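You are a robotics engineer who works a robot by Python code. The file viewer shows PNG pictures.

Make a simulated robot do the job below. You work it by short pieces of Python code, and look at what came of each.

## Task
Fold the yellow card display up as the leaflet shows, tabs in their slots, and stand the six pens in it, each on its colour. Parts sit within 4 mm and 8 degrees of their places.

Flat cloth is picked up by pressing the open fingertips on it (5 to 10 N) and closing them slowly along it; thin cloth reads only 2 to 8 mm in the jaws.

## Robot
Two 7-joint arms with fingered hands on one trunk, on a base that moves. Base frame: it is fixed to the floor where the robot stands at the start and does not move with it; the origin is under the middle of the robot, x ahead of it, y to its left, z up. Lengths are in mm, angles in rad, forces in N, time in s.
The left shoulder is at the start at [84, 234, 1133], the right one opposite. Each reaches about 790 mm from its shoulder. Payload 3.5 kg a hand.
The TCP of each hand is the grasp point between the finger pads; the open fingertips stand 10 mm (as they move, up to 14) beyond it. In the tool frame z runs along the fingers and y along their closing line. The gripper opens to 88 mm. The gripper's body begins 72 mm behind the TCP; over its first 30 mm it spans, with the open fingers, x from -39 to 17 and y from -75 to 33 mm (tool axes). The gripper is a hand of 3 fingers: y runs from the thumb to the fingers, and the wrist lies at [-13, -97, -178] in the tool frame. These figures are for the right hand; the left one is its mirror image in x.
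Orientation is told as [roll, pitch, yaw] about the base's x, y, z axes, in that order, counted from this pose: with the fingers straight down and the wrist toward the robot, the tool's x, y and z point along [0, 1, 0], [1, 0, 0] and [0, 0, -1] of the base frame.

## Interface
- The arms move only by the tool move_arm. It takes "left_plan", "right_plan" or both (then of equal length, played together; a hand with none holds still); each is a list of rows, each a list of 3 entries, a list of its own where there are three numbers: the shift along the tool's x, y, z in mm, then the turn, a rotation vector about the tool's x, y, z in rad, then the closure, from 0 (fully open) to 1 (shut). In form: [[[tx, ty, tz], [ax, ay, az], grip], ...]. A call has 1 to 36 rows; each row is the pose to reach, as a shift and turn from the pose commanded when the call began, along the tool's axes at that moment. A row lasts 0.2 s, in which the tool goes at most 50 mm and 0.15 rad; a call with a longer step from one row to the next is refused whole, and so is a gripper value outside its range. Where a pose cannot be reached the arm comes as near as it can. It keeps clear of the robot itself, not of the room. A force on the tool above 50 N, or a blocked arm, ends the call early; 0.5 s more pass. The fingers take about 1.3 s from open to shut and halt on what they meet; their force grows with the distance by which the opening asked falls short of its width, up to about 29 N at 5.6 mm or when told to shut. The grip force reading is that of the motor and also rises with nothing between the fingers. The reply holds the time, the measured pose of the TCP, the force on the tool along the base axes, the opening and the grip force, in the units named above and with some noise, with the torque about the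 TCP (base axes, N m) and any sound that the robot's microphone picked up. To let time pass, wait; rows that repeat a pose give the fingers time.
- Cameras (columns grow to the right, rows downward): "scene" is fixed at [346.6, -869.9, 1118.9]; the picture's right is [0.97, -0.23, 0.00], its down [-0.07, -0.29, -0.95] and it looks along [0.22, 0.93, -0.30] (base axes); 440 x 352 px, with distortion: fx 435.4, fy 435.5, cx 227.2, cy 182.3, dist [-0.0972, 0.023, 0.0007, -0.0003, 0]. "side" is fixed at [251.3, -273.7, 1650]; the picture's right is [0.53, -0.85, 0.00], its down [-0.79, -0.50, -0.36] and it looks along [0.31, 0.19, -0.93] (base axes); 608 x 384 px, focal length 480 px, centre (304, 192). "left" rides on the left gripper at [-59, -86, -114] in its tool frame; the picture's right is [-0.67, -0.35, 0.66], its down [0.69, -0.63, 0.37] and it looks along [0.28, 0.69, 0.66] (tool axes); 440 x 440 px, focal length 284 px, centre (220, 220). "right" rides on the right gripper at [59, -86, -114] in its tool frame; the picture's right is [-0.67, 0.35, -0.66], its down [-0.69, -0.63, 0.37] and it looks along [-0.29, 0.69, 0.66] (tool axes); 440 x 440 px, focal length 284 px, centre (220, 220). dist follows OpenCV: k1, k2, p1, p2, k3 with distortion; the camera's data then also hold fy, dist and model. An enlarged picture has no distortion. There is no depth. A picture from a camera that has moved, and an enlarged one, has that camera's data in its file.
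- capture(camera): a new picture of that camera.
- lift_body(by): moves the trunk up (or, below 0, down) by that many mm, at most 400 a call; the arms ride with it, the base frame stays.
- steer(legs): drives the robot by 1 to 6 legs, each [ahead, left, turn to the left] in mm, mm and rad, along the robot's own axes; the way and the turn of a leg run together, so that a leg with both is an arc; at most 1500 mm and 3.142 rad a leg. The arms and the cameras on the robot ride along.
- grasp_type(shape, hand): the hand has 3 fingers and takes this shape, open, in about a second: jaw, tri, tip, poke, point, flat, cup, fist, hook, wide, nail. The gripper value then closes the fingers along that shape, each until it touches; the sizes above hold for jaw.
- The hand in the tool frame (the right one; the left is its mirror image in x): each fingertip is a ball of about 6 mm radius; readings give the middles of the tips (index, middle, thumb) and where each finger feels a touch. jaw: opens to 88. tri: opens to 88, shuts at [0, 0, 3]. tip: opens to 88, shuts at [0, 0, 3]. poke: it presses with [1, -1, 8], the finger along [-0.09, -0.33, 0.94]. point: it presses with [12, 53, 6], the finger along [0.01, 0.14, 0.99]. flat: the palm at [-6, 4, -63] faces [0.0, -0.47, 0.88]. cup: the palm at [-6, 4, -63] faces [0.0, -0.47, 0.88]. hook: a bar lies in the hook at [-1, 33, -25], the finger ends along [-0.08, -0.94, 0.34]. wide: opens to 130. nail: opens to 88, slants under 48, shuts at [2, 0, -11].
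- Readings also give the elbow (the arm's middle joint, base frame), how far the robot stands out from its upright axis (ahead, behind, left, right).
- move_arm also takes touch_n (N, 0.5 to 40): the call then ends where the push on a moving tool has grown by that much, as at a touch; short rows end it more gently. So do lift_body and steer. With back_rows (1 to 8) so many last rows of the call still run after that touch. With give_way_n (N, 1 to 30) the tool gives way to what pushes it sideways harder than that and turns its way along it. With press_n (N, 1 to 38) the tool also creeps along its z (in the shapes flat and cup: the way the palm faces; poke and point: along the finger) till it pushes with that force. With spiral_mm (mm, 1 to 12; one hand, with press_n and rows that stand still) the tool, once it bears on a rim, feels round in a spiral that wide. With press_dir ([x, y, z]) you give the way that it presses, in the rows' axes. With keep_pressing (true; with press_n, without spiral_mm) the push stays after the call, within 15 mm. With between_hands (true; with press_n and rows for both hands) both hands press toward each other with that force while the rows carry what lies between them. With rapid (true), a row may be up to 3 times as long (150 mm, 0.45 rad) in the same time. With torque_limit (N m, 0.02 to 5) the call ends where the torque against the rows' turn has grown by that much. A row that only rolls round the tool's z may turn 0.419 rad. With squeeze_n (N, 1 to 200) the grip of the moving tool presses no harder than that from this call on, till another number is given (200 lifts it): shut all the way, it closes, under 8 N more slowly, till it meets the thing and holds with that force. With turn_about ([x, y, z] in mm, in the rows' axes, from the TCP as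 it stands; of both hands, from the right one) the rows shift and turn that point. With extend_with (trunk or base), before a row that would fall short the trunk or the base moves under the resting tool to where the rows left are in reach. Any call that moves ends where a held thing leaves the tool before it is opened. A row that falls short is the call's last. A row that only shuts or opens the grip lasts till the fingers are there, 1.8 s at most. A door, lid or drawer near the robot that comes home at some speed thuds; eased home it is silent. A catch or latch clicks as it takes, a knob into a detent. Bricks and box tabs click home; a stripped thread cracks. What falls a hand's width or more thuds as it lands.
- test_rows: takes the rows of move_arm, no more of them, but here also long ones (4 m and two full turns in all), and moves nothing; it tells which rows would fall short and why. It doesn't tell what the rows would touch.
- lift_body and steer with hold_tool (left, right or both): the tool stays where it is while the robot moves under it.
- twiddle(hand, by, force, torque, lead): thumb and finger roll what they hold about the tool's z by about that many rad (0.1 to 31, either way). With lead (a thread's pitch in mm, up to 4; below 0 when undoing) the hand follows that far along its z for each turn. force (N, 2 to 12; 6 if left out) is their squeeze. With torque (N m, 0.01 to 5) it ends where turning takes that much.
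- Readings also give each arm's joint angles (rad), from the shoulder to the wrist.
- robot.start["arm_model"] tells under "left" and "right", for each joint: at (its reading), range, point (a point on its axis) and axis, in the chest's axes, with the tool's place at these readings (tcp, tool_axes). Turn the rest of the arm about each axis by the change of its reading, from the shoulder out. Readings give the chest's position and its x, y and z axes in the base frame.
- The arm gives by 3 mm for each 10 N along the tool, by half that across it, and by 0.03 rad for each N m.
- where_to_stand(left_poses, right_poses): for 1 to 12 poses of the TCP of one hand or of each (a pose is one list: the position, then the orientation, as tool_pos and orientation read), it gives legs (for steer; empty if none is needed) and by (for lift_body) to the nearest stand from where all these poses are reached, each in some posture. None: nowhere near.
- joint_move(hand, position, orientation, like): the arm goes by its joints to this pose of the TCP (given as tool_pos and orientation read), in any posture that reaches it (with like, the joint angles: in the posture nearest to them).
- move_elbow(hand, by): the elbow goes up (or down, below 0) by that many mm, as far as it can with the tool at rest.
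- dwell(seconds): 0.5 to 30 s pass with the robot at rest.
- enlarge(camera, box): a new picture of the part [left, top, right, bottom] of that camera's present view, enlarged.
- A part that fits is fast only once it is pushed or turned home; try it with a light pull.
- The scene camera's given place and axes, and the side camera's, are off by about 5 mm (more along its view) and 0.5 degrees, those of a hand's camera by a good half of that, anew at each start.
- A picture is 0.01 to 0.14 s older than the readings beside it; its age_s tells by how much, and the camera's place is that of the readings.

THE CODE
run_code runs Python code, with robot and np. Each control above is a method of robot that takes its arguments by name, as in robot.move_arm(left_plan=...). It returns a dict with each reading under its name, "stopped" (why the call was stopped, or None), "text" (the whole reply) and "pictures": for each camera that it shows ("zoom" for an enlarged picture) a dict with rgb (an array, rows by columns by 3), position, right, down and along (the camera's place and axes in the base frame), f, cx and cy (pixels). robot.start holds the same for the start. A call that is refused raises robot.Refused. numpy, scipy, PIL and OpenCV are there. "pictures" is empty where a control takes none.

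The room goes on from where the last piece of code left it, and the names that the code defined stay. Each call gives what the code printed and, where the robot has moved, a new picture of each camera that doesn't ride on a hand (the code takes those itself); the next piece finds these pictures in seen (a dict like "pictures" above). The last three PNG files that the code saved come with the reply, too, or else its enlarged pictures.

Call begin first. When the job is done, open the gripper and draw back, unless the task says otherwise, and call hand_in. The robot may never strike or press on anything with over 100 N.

Request:
begin()

```text
The code runs in /workdir/runs/start0.
time: 0.0
left_tool_pos: [475.1, 39.1, 1016.6]
left_orientation: [0.001, 0.0, 0.0]
left_contact_force: [0.1, 0.1, -0.3]
left_wrist_torque: [-0.03, 0.01, -0.01]
left_grip_width: 87.4
left_grasp_force: 0.1
left_shape: jaw
left_fingertips: [[-5.0, 48.8, 1.6], [8.7, 50.3, 2.8], [-0.3, -50.2, 1.1]]
left_joint angles: [1.672, 0.801, -1.101, 2.073, 1.787, -2.107, 2.279]
left_elbow: [365.4, 336.5, 1161.2]
right_tool_pos: [406.3, -364.3, 1070.4]
right_orientation: [0.001, 0.002, 0.0]
right_contact_force: [-0.3, -0.2, 0.4]
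right_wrist_torque: [0.01, -0.03, 0.01]
right_grip_width: 87.5
right_grasp_force: 0.0
right_shape: jaw
right_fingertips: [[4.4, 49.4, 1.5], [-9.5, 50.6, 3.4], [0.0, -50.4, 0.5]]
right_joint angles: [0.656, 2.423, -0.466, 2.274, 2.112, -0.738, 0.782]
right_elbow: [41.1, -452.5, 1329.6]
trunk travel left (down, up): [-200.0, 255.0]
robot x, y, heading: [-1.2, -1.7, 0.002]
stands out: [539.0, 230.0, 397.0, 528.0]
chest position: [24.0, -1.0, 1122.4]
chest axes: [[0.9848, 0.0002, -0.1736], [0.0, 1.0, 0.0009], [0.1736, -0.0009, 0.9848]]
at 0 s; pictures: scene, side
```

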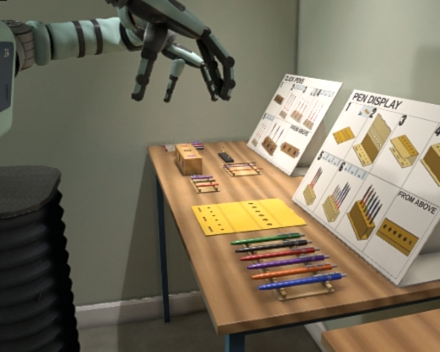

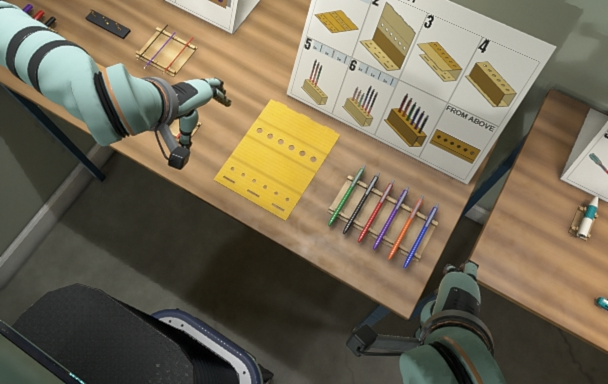

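```python
from PIL import Image
import json
print(robot.start.keys())
print(robot.start["arm_model"])
def save(p,name):
    Image.fromarray(np.asarray(p['rgb']).astype(np.uint8)).save(name)
r=robot.enlarge(camera="side",box=[280,0,560,190]); save(r['pictures']['zoom'],'a.png'); print(r['text'], r['pictures']['zoom']['rgb'].shape)
r=robot.enlarge(camera="scene",box=[280,80,440,290]); save(r['pictures']['zoom'],'b.png')
r=robot.enlarge(camera="side",box=[200,90,360,230]); save(r['pictures']['zoom'],'c.png')
print({k:v for k,v in r['pictures']['zoom'].items() if k!='rgb'})
```

```text
dict_keys(['stopped', 'text', 'time', 'left_tool_pos', 'left_orientation', 'left_contact_force', 'left_wrist_torque', 'left_grip_width', 'left_grasp_force', 'left_shape', 'left_fingertips', 'left_joint angles', 'left_elbow', 'right_tool_pos', 'right_orientation', 'right_contact_force', 'right_wrist_torque', 'right_grip_width', 'right_grasp_force', 'right_shape', 'right_fingertips', 'right_joint angles', 'right_elbow', 'trunk travel left (down, up)', 'robot x, y, heading', 'stands out', 'chest position', 'chest axes', 'pictures', 'arm_model'])
{'left': {'at': [1.67255, 0.80093, -1.102, 2.07432, 1.78792, -2.10661, 2.27923], 'range': [[-1.15192, 2.96706], [-0.40143, 2.56563], [-2.56563, 2.56563], [0.03491, 2.51327], [-2.86234, 2.86234], [-2.86234, 2.86234], [-3.00197, 3.00197]], 'point': [[36.8, 174.1, 0.6], [56.5, 235.0, 21.6], [135.3, 274.1, 42.3], [330.1, 339.5, 97.5], [349.4, 247.3, 115.9], [332.2, 54.7, 135.6], [372.5, 54.6, 98.2]], 'axis': [[0.0007, -0.9556, -0.2946], [-0.1042, -0.2931, 0.9504], [-0.872, -0.4326, -0.229], [0.309, -0.1237, -0.943], [0.0882, 0.991, -0.1011], [-0.8143, 0.5627, -0.1428], [-0.733, 0.0008, 0.6803]], 'slides': [False, False, False, False, False, False, False], 'tcp':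 [458.9, 41.8, -22.4], 'tool_axes': [[-0.0006, 1.0, -0.0019], [0.9844, 0.001, 0.176], [0.176, -0.0018, -0.9844]]}, 'right': {'at': [0.65589, 2.42164, -0.46513, 2.27381, 2.1122, -0.73758, 0.78173], 'range': [[-1.15192, 2.96706], [-0.40143, 2.56563], [-2.56563, 2.56563], [0.03491, 2.51327], [-2.86234, 2.86234], [-2.86234, 2.86234], [-3.00197, 3.00197]], 'point': [[36.7, -172.0, 1.0], [48.8, -238.1, 5.0], [19.8, -300.5, 63.5], [-20.7, -450.5, 208.9], [74.4, -438.4, 211.7], [254.2, -374.2, 175.2], [294.5, -374.3, 137.8]], 'axis': [[-0.001, -0.9551, 0.2964], [-0.791, -0.1806, -0.5846], [-0.3211, -0.6907, 0.6479], [-0.1107, 0.7068, 0.6987], [0.9251, 0.3302, -0.1874], [0.7816, -0.6146, 0.1068], [0.7325, -0.0006, -0.6807]], 'slides': [False, False, False, False, False, False, False], 'tcp': [380.8, -361.7, 17.1], 'tool_axes': [[0.0001, 1.0, -0.0007], [0.9845, 0.0, 0.1753], [0.1753, -0.0007, -0.9845]]}}
2.02 times; it has an f, cx and cy of its own (384, 608, 3)
{'position': array([ 251.3, -273.7, 1650. ]), 'right': array([ 0.5329, -0.8462,  0.    ]), 'down': array([-0.7886, -0.4966, -0.3626]), 'along': array([ 0.3068,  0.1932, -0.9319]), 'f': 1317.1, 'cx': 369.8, 'cy': 279.8, 'age_s': 0.071}
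at 0 s; pictures: a.png, b.png, c.png
```

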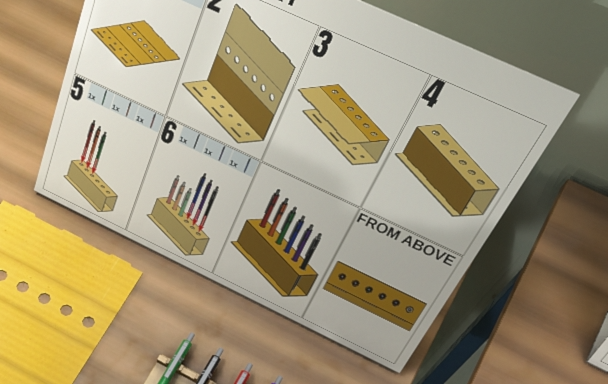

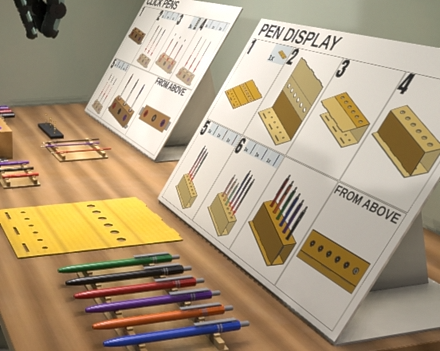

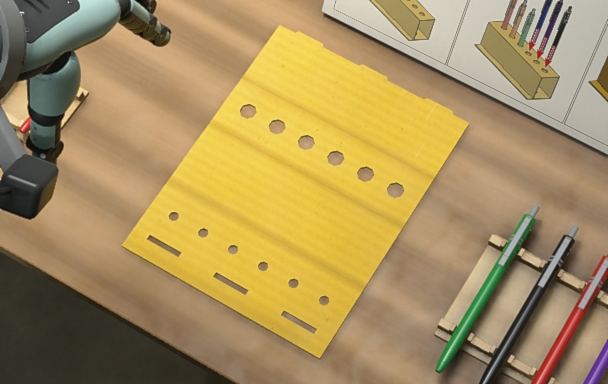

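```python
def big(p,name,s=2):
    im=Image.fromarray(np.asarray(p['rgb']).astype(np.uint8)); im=im.resize((int(im.width*s),int(im.height*s)),Image.LANCZOS); im.save(name)
r=robot.enlarge(camera="side",box=[305,0,425,76]); big(r['pictures']['zoom'],'a.png')
r=robot.enlarge(camera="side",box=[410,25,530,115]); big(r['pictures']['zoom'],'b.png')
r=robot.enlarge(camera="side",box=[375,90,495,175]); big(r['pictures']['zoom'],'c.png')
```

```text
at 0 s; pictures: a.png, b.png, c.png
```

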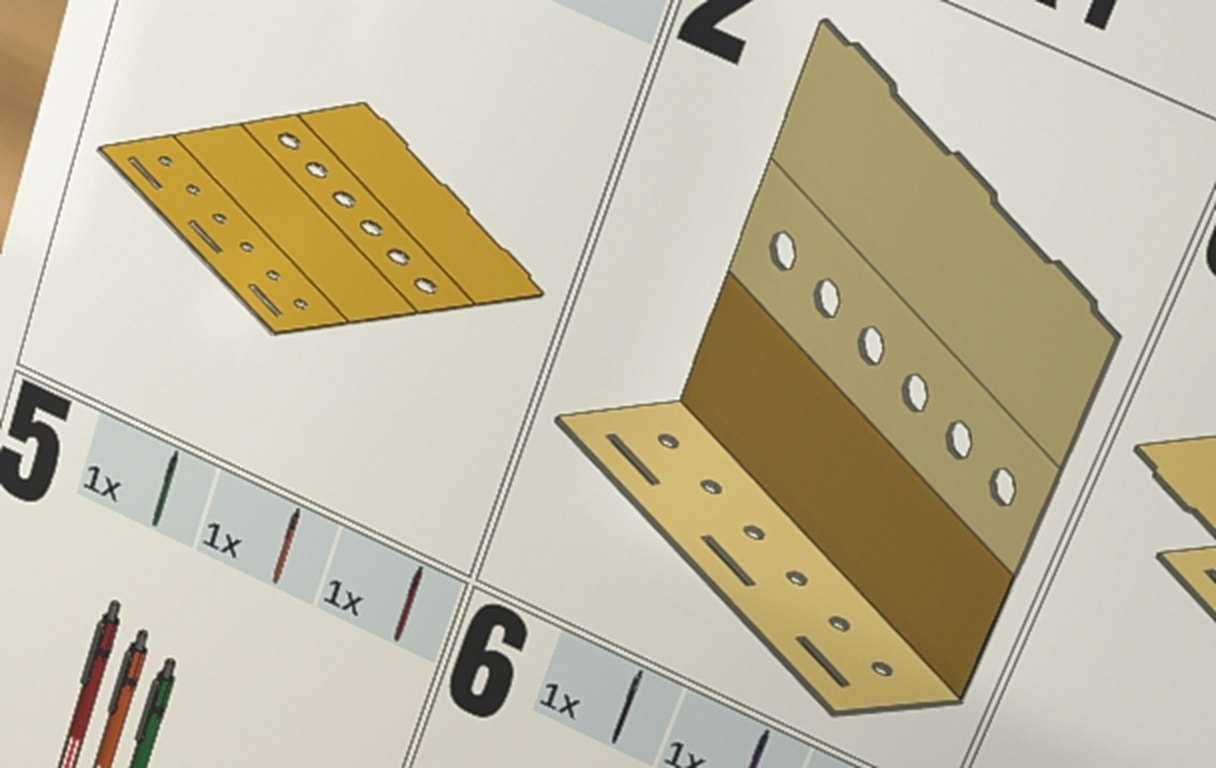

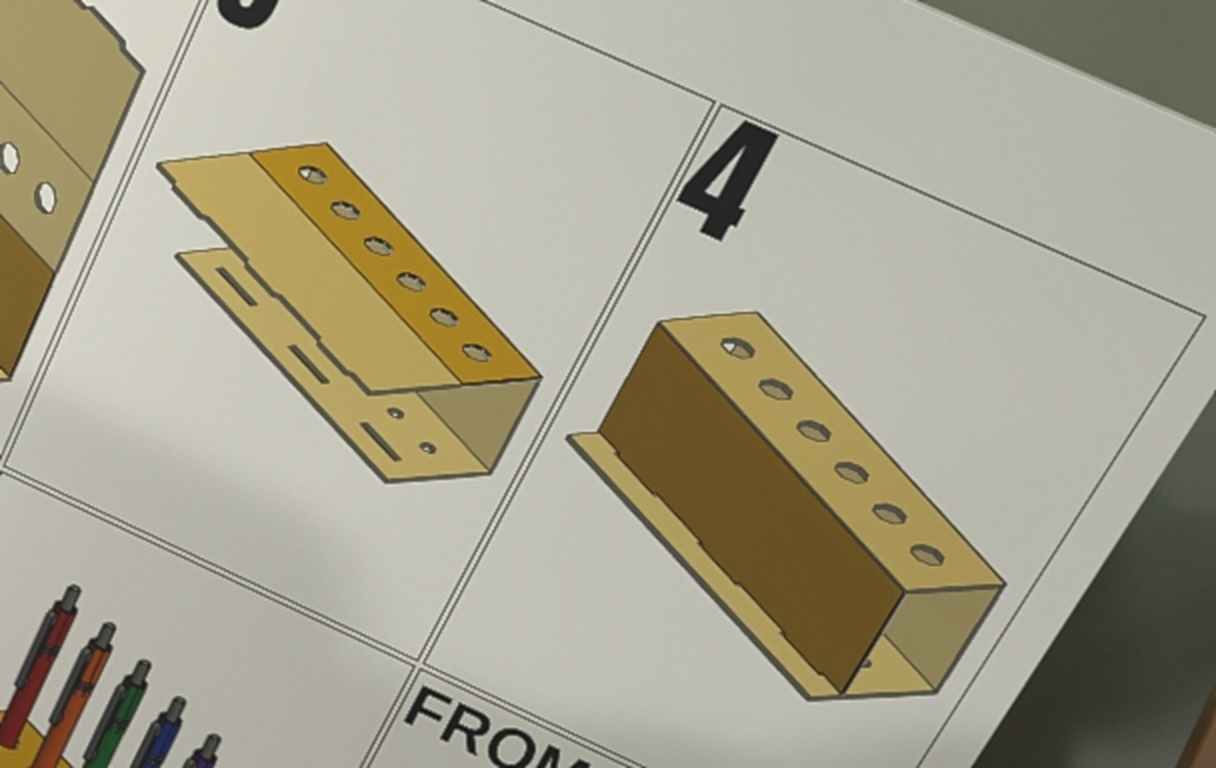

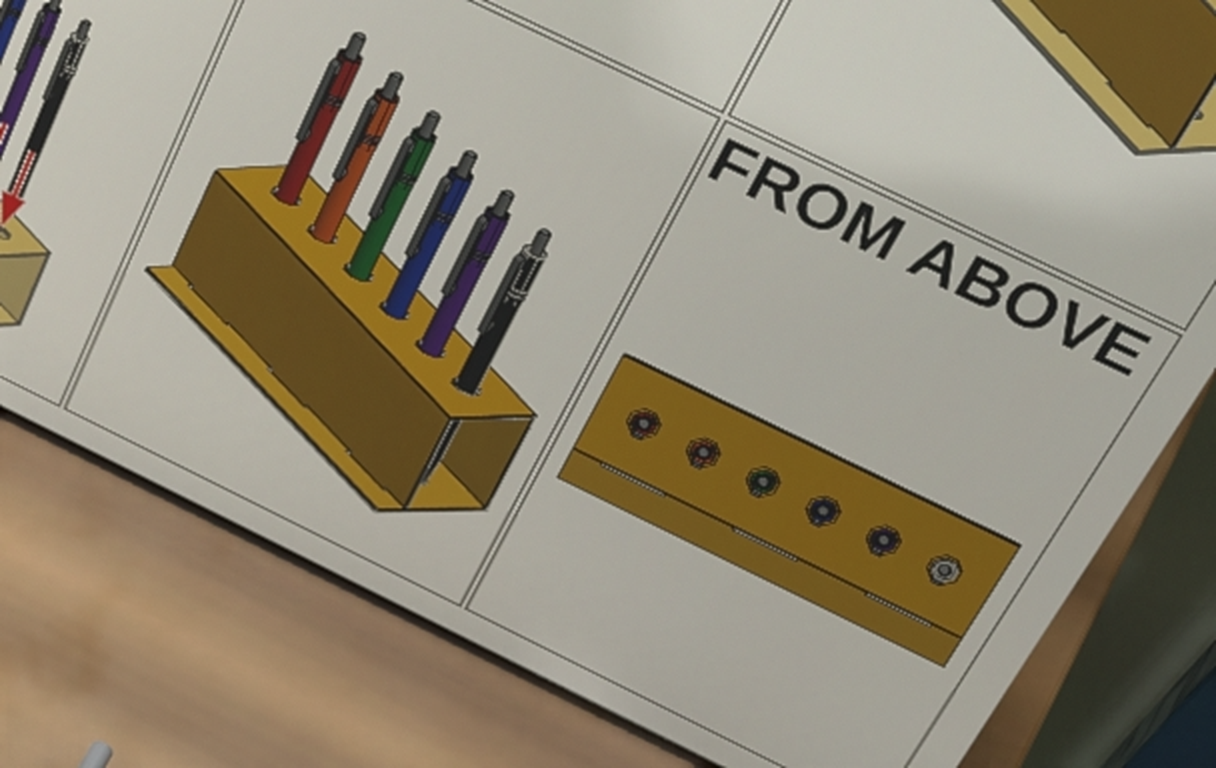

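```python
r=robot.enlarge(camera="side",box=[290,35,400,135]); big(r['pictures']['zoom'],'a.png')
r=robot.capture(camera="left"); big(r['pictures']['left'],'b.png');print({k:v for k,v in r['pictures']['left'].items() if k!='rgb'})
r=robot.capture(camera="right"); big(r['pictures']['right'],'c.png');print({k:v for k,v in r['pictures']['right'].items() if k!='rgb'})
```

```text
{'position': array([ 389.7,  -20.4, 1131.7]), 'right': array([-0.3481, -0.6706, -0.6549]), 'down': array([-0.6312,  0.6843, -0.3651]), 'along': array([ 0.6931,  0.2863, -0.6616]), 'f': 284.3, 'cx': 220.0, 'cy': 220.0, 'age_s': 0.02}
{'position': array([ 319.2, -305. , 1183.2]), 'right': array([ 0.3491, -0.671 ,  0.6541]), 'down': array([-0.6302, -0.6847, -0.366 ]), 'along': array([ 0.6934, -0.2845, -0.6619]), 'f': 284.3, 'cx': 220.0, 'cy': 220.0, 'age_s': 0.047}
at 0 s; pictures: a.png, b.png, c.png
```

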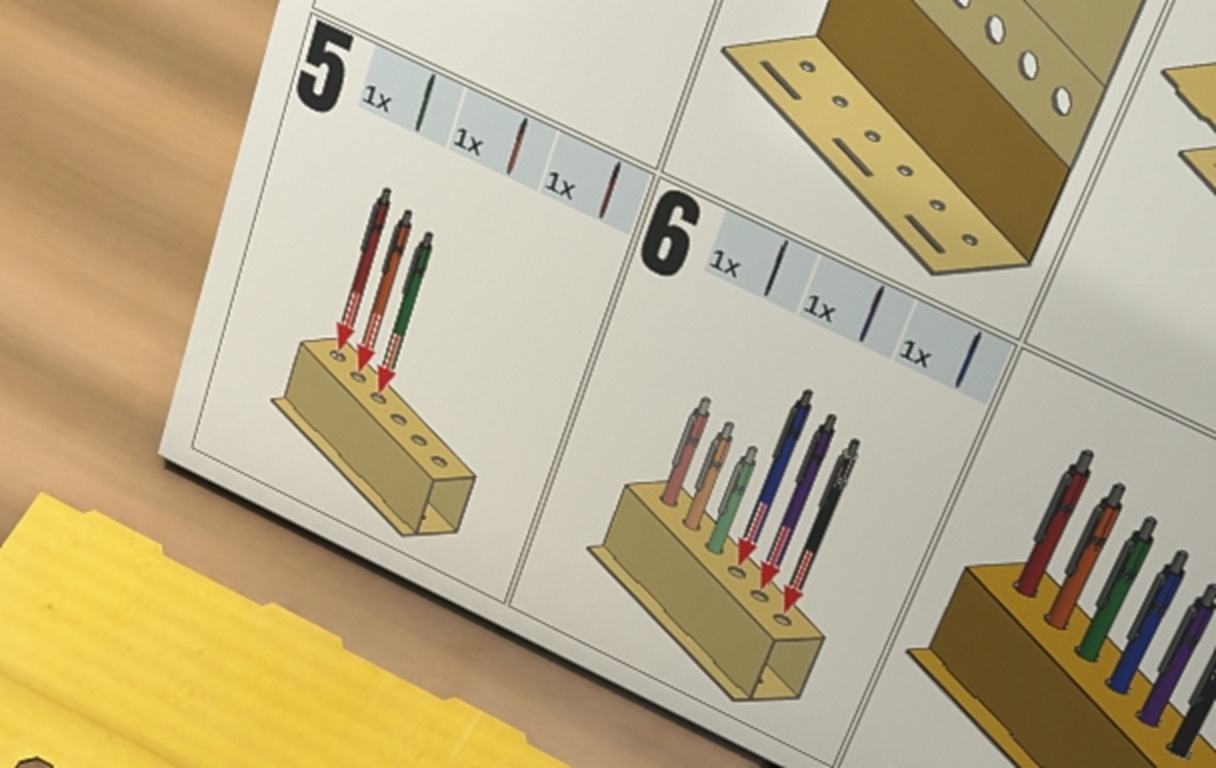

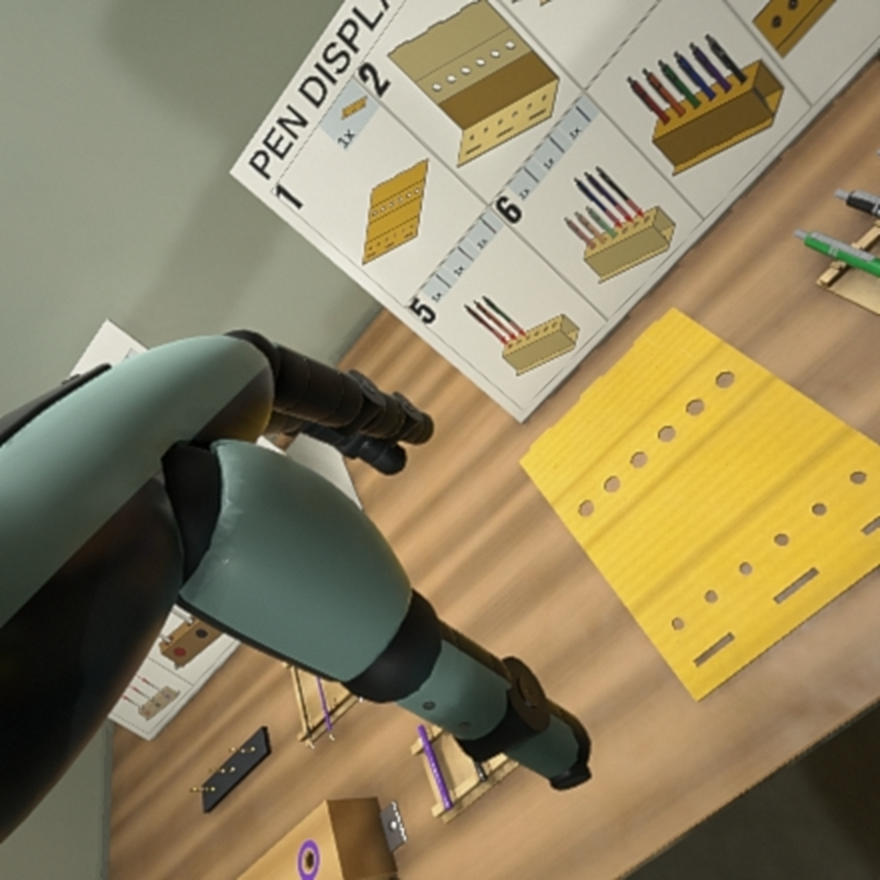

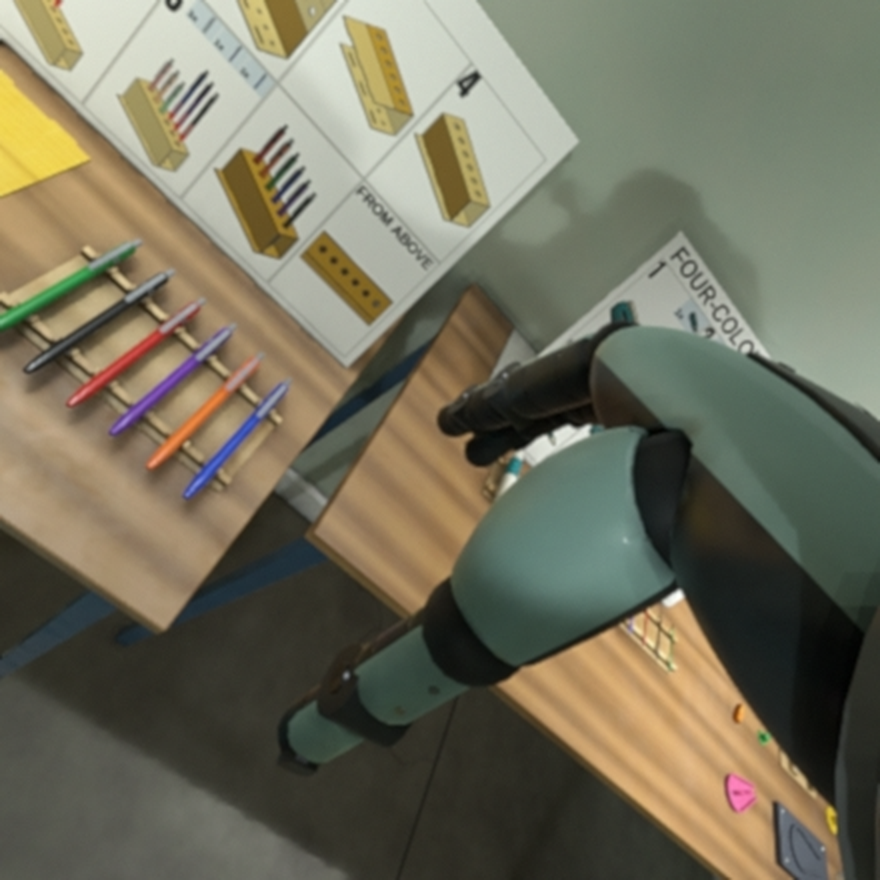

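```python
import cv2
from scipy.spatial.transform import Rotation as Rot
from scipy.optimize import least_squares
np.set_printoptions(precision=2,suppress=True,linewidth=160)
def ray(p,u,v):
    if 'dist' in p and p['dist'] is not None and np.any(np.array(p['dist'])!=0):
        K=np.array([[p['f'],0,p['cx']],[0,p.get('fy',p['f']),p['cy']],[0,0,1.]])
        x,y=cv2.undistortPoints(np.array([[[u,v]]],float),K,np.array(p['dist'],float))[0,0]
    else:
        x=(u-p['cx'])/p['f']; y=(v-p['cy'])/p['f']
    d=np.array(p['along'])+x*np.array(p['right'])+y*np.array(p['down'])
    return np.array(p['position'],float),d/np.linalg.norm(d)
def onz(p,u,v,z):
    o,d=ray(p,u,v); return o+d*(z-o[2])/d[2]
def proj(p,X):
    X=np.array(X,float)-np.array(p['position']); z=X@np.array(p['along'])
    return np.stack([p['cx']+p['f']*(X@np.array(p['right']))/z, p['cy']+p['f']*(X@np.array(p['down']))/z],-1)
def tri(obs):
    A=np.zeros((3,3));b=np.zeros(3);rs=[]
    for p,u,v in obs:
        o,d=ray(p,u,v);M=np.eye(3)-np.outer(d,d);A+=M;b+=M@o;rs.append((M,o))
    X=np.linalg.solve(A,b); return X,[round(float(np.linalg.norm(M@(X-o))),1) for M,o in rs]
def zoom(cam,box,name=None,s=2):
    p=robot.enlarge(camera=cam,box=[int(round(b)) for b in box])['pictures']['zoom']
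    if name: big(p,name,s)
    return p
zs=zoom('side',[205,92,350,226],'a.png')
zl=zoom('left',[250,145,440,355],'b.png')
zc=zoom('scene',[180,180,320,260],'c.png')
for z in (zs,zl,zc): print({k:v for k,v in z.items() if k!='rgb'},z['rgb'].shape)
```

```text
{'position': array([ 251.3, -273.7, 1650. ]), 'right': array([ 0.53, -0.85,  0.  ]), 'down': array([-0.79, -0.5 , -0.36]), 'along': array([ 0.31,  0.19, -0.93]), 'f': 1376.1, 'cx': 379.9, 'cy': 286.6, 'age_s': 0.071} (384, 608, 3)
{'position': array([ 389.7,  -20.4, 1131.7]), 'right': array([-0.35, -0.67, -0.65]), 'down': array([-0.63,  0.68, -0.37]), 'along': array([ 0.69,  0.29, -0.66]), 'f': 595.7, 'cx': -21.0, 'cy': 157.1, 'age_s': 0.02} (440, 440, 3)
{'position': array([ 346.6, -869.9, 1118.9]), 'right': array([ 0.97, -0.23,  0.  ]), 'down': array([-0.07, -0.29, -0.95]), 'along': array([ 0.22,  0.93, -0.3 ]), 'f': 1359.7, 'cx': 147.8, 'cy': 56.7, 'age_s': 0.053} (351, 440, 3)
at 0 s; pictures: a.png, b.png, c.png
```

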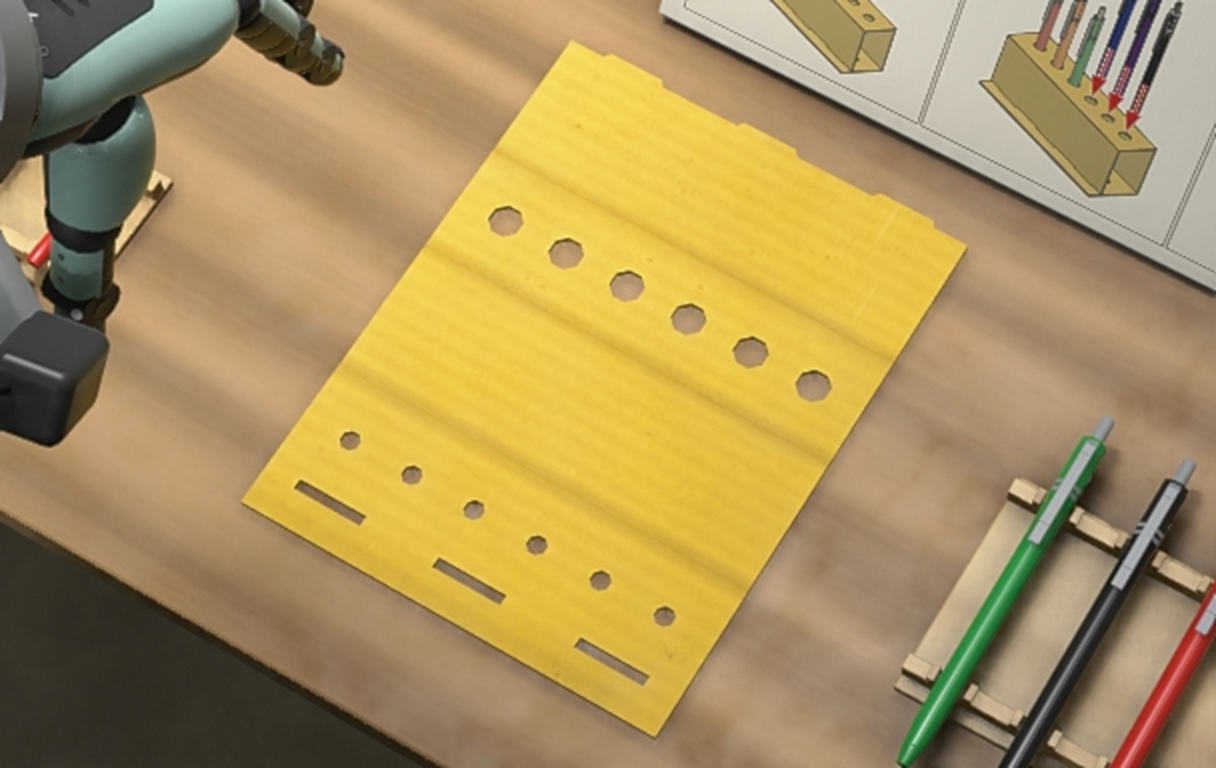

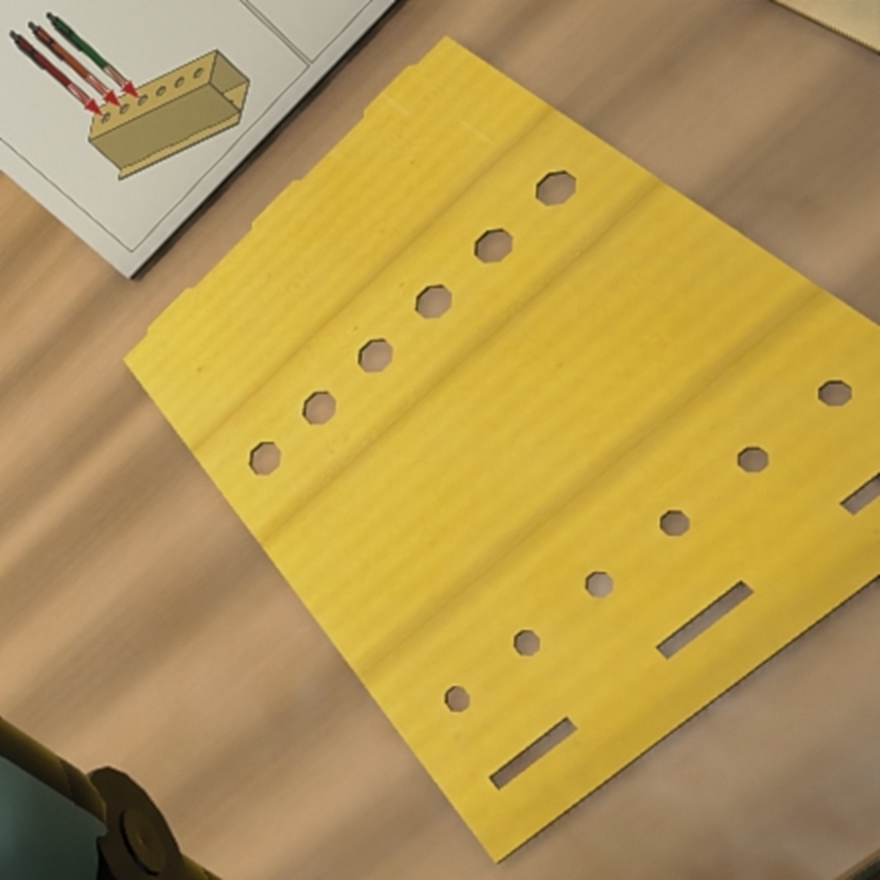

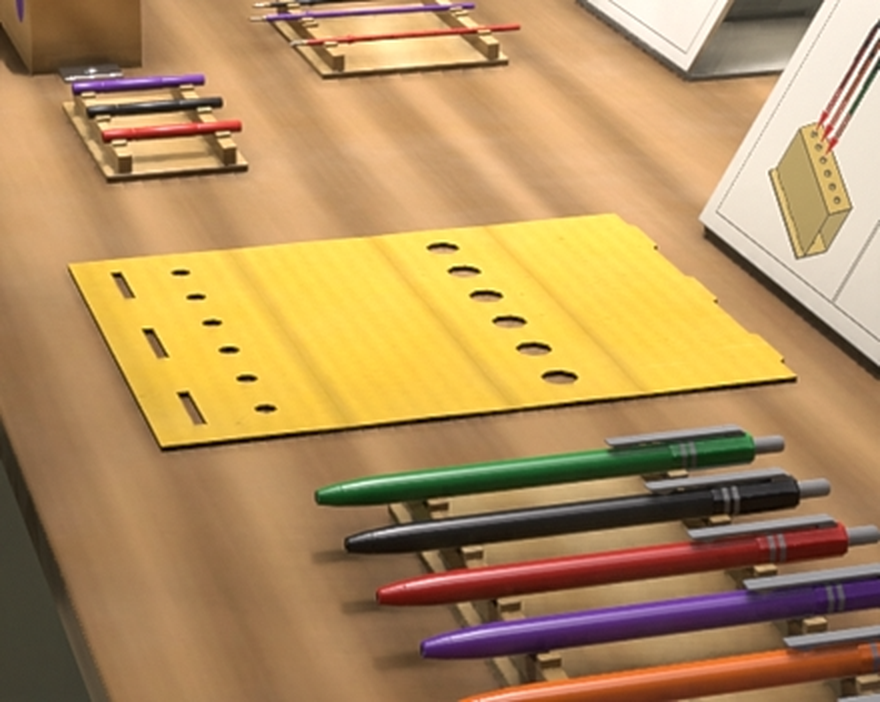

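```python
pts={'nearL':((242,501),(498,862),(68,265)),'farL':((572,41),(124,358),(615,213)),'farR':((967,245),(447,37),(796,376)),'nearR':((656,737),None,(163,446)),
'H1':((505,220),(264,458),(442,247)),'H6':((813,385),(556,187),(559,377)),'h1':((350,440),(456,698),(180,272)),'h6':((664,615),(835,393),(265,408))}
for k,v in pts.items():
    obs=[(p,q[0]/2,q[1]/2) for p,q in zip((zs,zl,zc),v) if q]
    print(k,*tri(obs))
```

```text
nearL [476.35  79.44 756.24] [4.9, 4.9, 9.6]
farL [697.54  86.7  754.88] [6.3, 1.8, 8.1]
farR [700.52 -85.67 756.93] [5.8, 1.5, 7.0]
nearR [482.86 -90.8  757.4 ] [6.9, 6.9]
H1 [619.7   64.57 755.54] [5.7, 2.5, 8.2]
H6 [622.25 -68.11 757.36] [5.9, 2.0, 7.3]
h1 [516.27  60.96 756.43] [5.3, 3.7, 8.9]
h6 [519.27 -71.09 758.28] [5.5, 3.3, 8.1]
at 0 s; pictures: none, as the robot has not moved
```

```python
for k,v in pts.items():
    print(k,[onz(p,q[0]/2,q[1]/2,755)[:2] for p,q in zip((zs,zl,zc),v) if q])
ex={'c1L':(345,362),'c1R':(750,587),'c2L':(428,245),'c2R':(829,463),'c3L':(494,150),'c3R':(895,360),'s1a':(294,489),'s1b':(300,480),'s1c':(367,516),'s1d':(360,526),'s3a':(574,648),'s3b':(581,638),'s3c':(650,676),'s3d':(644,686),'tab1a':(601,56),'tab1b':(610,53),'tab1c':(661,79),'tab1d':(663,87),
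'edgeA':(0,507),'edgeB':(450,767),'leafL':(660,15),'leafB':(1215,290),'gtip':(905,765),'gend':(1108,420)}
for k,q in ex.items(): print(k,onz(zs,q[0]/2,q[1]/2,755)[:2])
```

```text
nearL [array([471.78,  80.88]), array([471.68,  78.93]), array([486.93,  86.87])]
farL [array([690.53,  86.64]), array([695.18,  86.78]), array([708.05,  94.2 ])]
farR [array([695.41, -83.64]), array([700.29, -86.41]), array([711.53, -76.66])]
nearR [array([476.36, -90.14]), array([491.15, -82.68])]
H1 [array([613.87,  65.22]), array([617.09,  64.37]), array([629.97,  72.79])]
H6 [array([617.38, -65.71]), array([621.65, -69.24]), array([632.75, -58.71])]
h1 [array([511.3 ,  62.27]), array([512.86,  60.61]), array([526.67,  69.73])]
h6 [array([515.08, -68.32]), array([517.15, -72.68]), array([529.64, -60.89])]
c1L [535.42  81.54]
c1R [539.77 -88.01]
c2L [590.3   83.26]
c2R [594.49 -86.57]
c3L [636.    85.15]
c3R [641.53 -85.45]
s1a [485.29  68.05]
s1b [489.23  68.28]
s1c [490.58  40.29]
s1d [486.16  40.18]
s3a [488.31 -48.63]
s3b [492.66 -48.64]
s3c [493.72 -76.41]
s3d [489.58 -76.65]
tab1a [690.89  73.78]
tab1b [693.79  71.63]
tab1c [694.55  49.23]
tab1d [692.04  46.71]
edgeA [424.5  151.66]
edgeB [430.11 -36.75]
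leafL [717.82  64.76]
leafB [ 727.6  -169.31]
gtip [ 513.07 -167.15]
gend [ 661.75 -162.  ]
at 0 s; pictures: none, as the robot has not moved
```

```python
R0=np.array([[0,1,0],[1,0,0],[0,0,-1.]]).T
def o2R(o): return Rot.from_euler('xyz',o).as_matrix()@R0
def R2o(R): return Rot.from_matrix(R@R0.T).as_euler('xyz')
r=robot.grasp_type(shape='nail',hand='right'); print(r['text'])
r=robot.move_arm(right_plan=[[[0,0,0],[0,0,0],0.6]]); print(r['text']); print(r['pictures'].keys())
p=robot.capture(camera='right')['pictures']['right']; big(p,'a.png')
sc=seen['scene'] if 'seen' in globals() else robot.start['pictures']['scene']
q=proj(sc,r['right_tool_pos']);print(q)
zoom('scene',[q[0]-75,q[1]-90,q[0]+75,q[1]+30],'b.png')
zoom('side',[0,0,304,192],'c.png')
```

```text
time: 0.9
left_tool_pos: [474.8, 38.9, 1016.8]
left_orientation: [0.003, 0.002, -0.001]
left_contact_force: [0.3, -0.6, -0.5]
left_wrist_torque: [0.01, 0.02, -0.01]
left_grip_width: 87.4
left_grasp_force: 0.1
left_shape: jaw
left_fingertips: [[-5.0, 48.8, 1.6], [8.7, 50.3, 2.8], [-0.3, -50.2, 1.1]]
left_joint angles: [1.674, 0.801, -1.103, 2.073, 1.791, -2.107, 2.281]
left_elbow: [365.4, 336.5, 1161.2]
right_tool_pos: [406.4, -364.6, 1070.7]
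right_orientation: [0.001, 0.002, 0.0]
right_contact_force: [-0.3, 0.4, -0.5]
right_wrist_torque: [0.02, -0.07, 0.03]
right_grip_width: 87.8
right_grasp_force: 0.0
right_shape: nail
right_fingertips: [[0.3, 49.6, 2.0], [-8.1, -2.8, -35.6], [0.0, -50.4, 0.5]]
right_joint angles: [0.656, 2.421, -0.466, 2.271, 2.117, -0.74, 0.778]
right_elbow: [42.4, -452.5, 1330.1]
trunk travel left (down, up): [-200.0, 255.0]
robot x, y, heading: [-1.2, -1.7, 0.002]
stands out: [539.0, 230.0, 396.0, 528.0]
chest position: [23.9, -1.0, 1122.4]
chest axes: [[0.9848, 0.0002, -0.1735], [0.0, 1.0, 0.001], [0.1735, -0.001, 0.9848]]
time: 3.1
left_tool_pos: [474.7, 39.0, 1016.8]
left_orientation: [0.003, 0.002, 0.0]
left_contact_force: [0.7, 1.1, -0.8]
left_mean force: [0.0, -0.16, 0.13]
left_wrist_torque: [-0.03, 0.0, -0.03]
left_grip_width: 87.4
left_grasp_force: 0.1
left_shape: jaw
left_fingertips: [[-5.0, 48.8, 1.6], [8.7, 50.3, 2.8], [-0.3, -50.2, 1.1]]
left_joint angles: [1.674, 0.801, -1.103, 2.073, 1.791, -2.107, 2.281]
left_elbow: [365.4, 336.5, 1161.2]
right_tool_pos: [404.5, -362.8, 1070.3]
right_orientation: [0.001, 0.002, 0.0]
right_contact_force: [-0.4, 0.1, -0.4]
right_mean force: [-0.07, -0.14, 0.0]
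right_wrist_torque: [-0.03, -0.01, -0.02]
right_grip_width: 35.3
right_grasp_force: 0.1
right_shape: nail
right_fingertips: [[0.9, 23.2, -11.4], [-8.7, -2.6, -38.7], [1.0, -23.5, -12.2]]
right_joint angles: [0.665, 2.426, -0.468, 2.276, 2.122, -0.742, 0.778]
right_elbow: [36.0, -450.2, 1329.7]
right joints allow a turn about the tool's z of: [1.571, -1.047]
trunk travel left (down, up): [-200.0, 255.0]
robot x, y, heading: [-1.2, -1.7, 0.002]
stands out: [539.0, 230.0, 396.0, 527.0]
chest position: [23.9, -0.9, 1122.4]
chest axes: [[0.9848, 0.0002, -0.1735], [0.0, 1.0, 0.0009], [0.1735, -0.0009, 0.9848]]
dict_keys([])
[173.29  89.52]
at 3 s; pictures: scene, side, a.png, b.png, c.png
```

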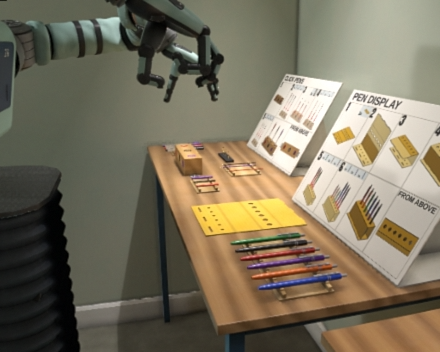

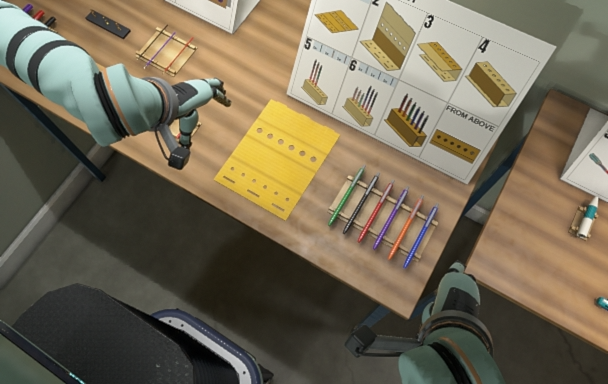

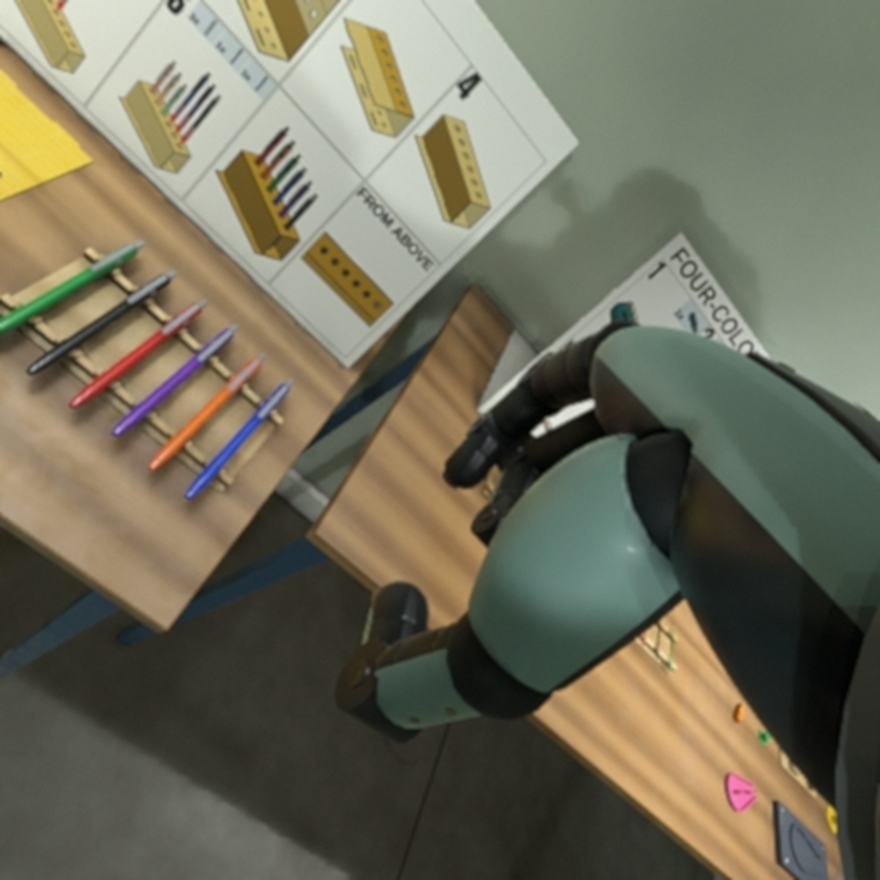

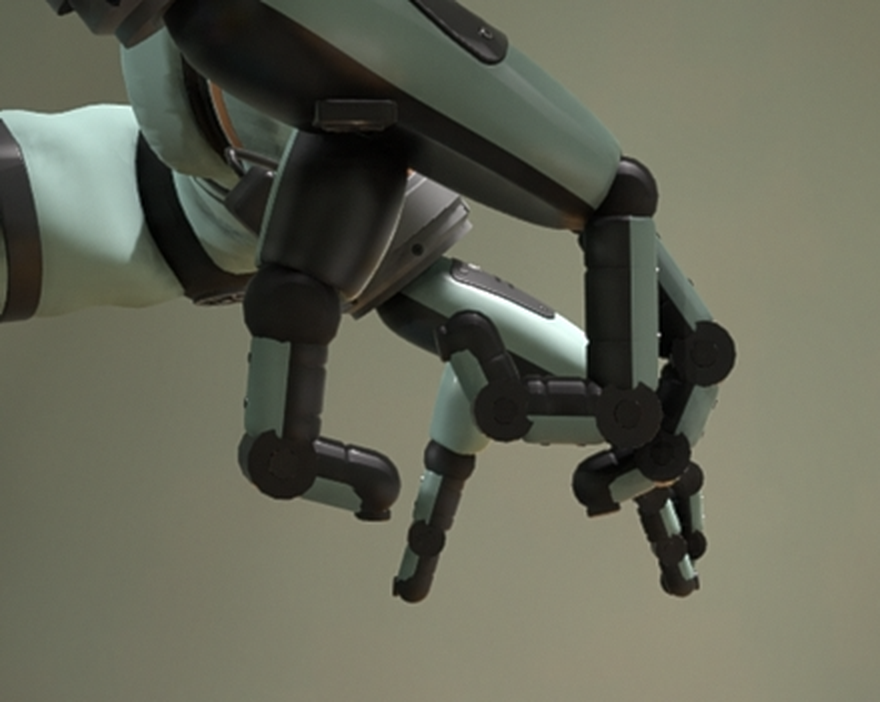

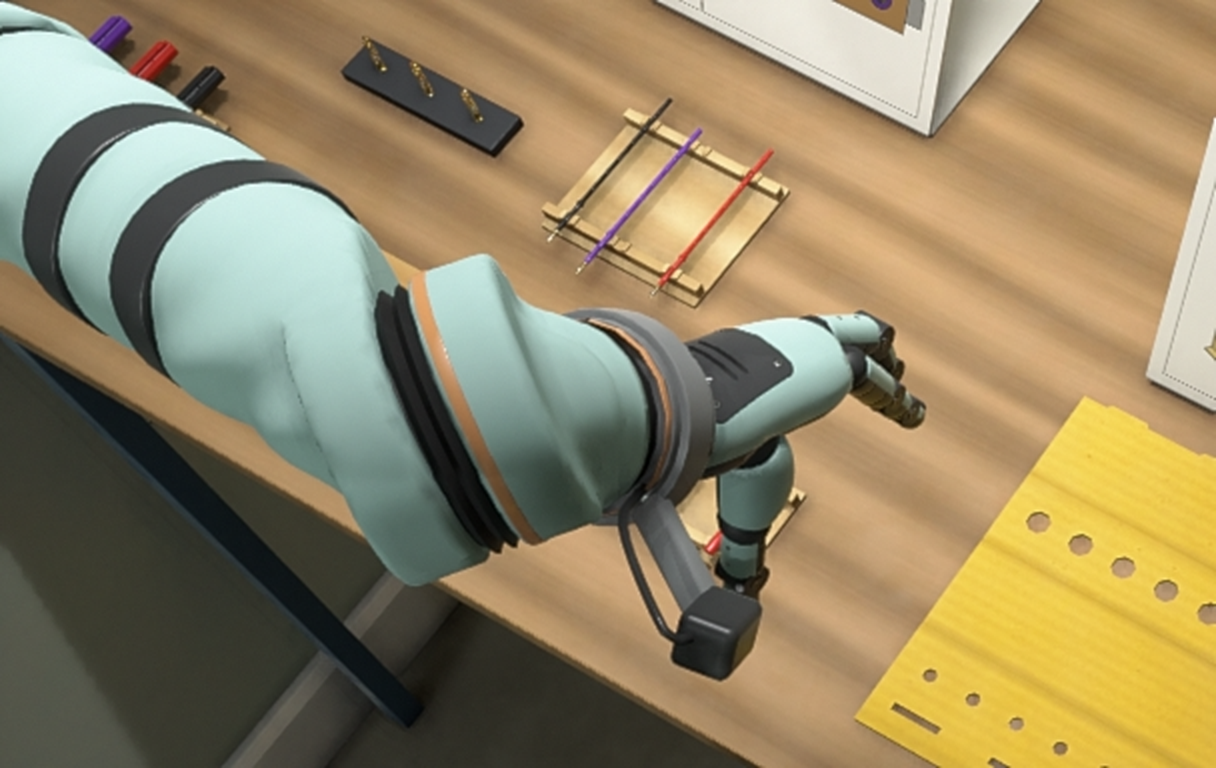

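```python
sc=seen['scene']
q=proj(sc,r['right_tool_pos'])
zoom('scene',[q[0]-38,q[1]-35,q[0]+36,q[1]+15],'a.png',2.5)
r=robot.move_arm(right_plan=[[[0,0,0],[0,0,0],0.9]]); print(r['right_fingertips'],r['right_grip_width'])
zoom('scene',[q[0]-38,q[1]-35,q[0]+36,q[1]+15],'b.png',2.5)
zoom('right',[170,200,290,320],'c.png',2)
```

```text
[[3.0, 10.4, -10.2], [-8.7, -2.6, -38.7], [1.6, -11.7, -12.1]] 8.3
at 5 s; pictures: scene, side, a.png, b.png, c.png
```

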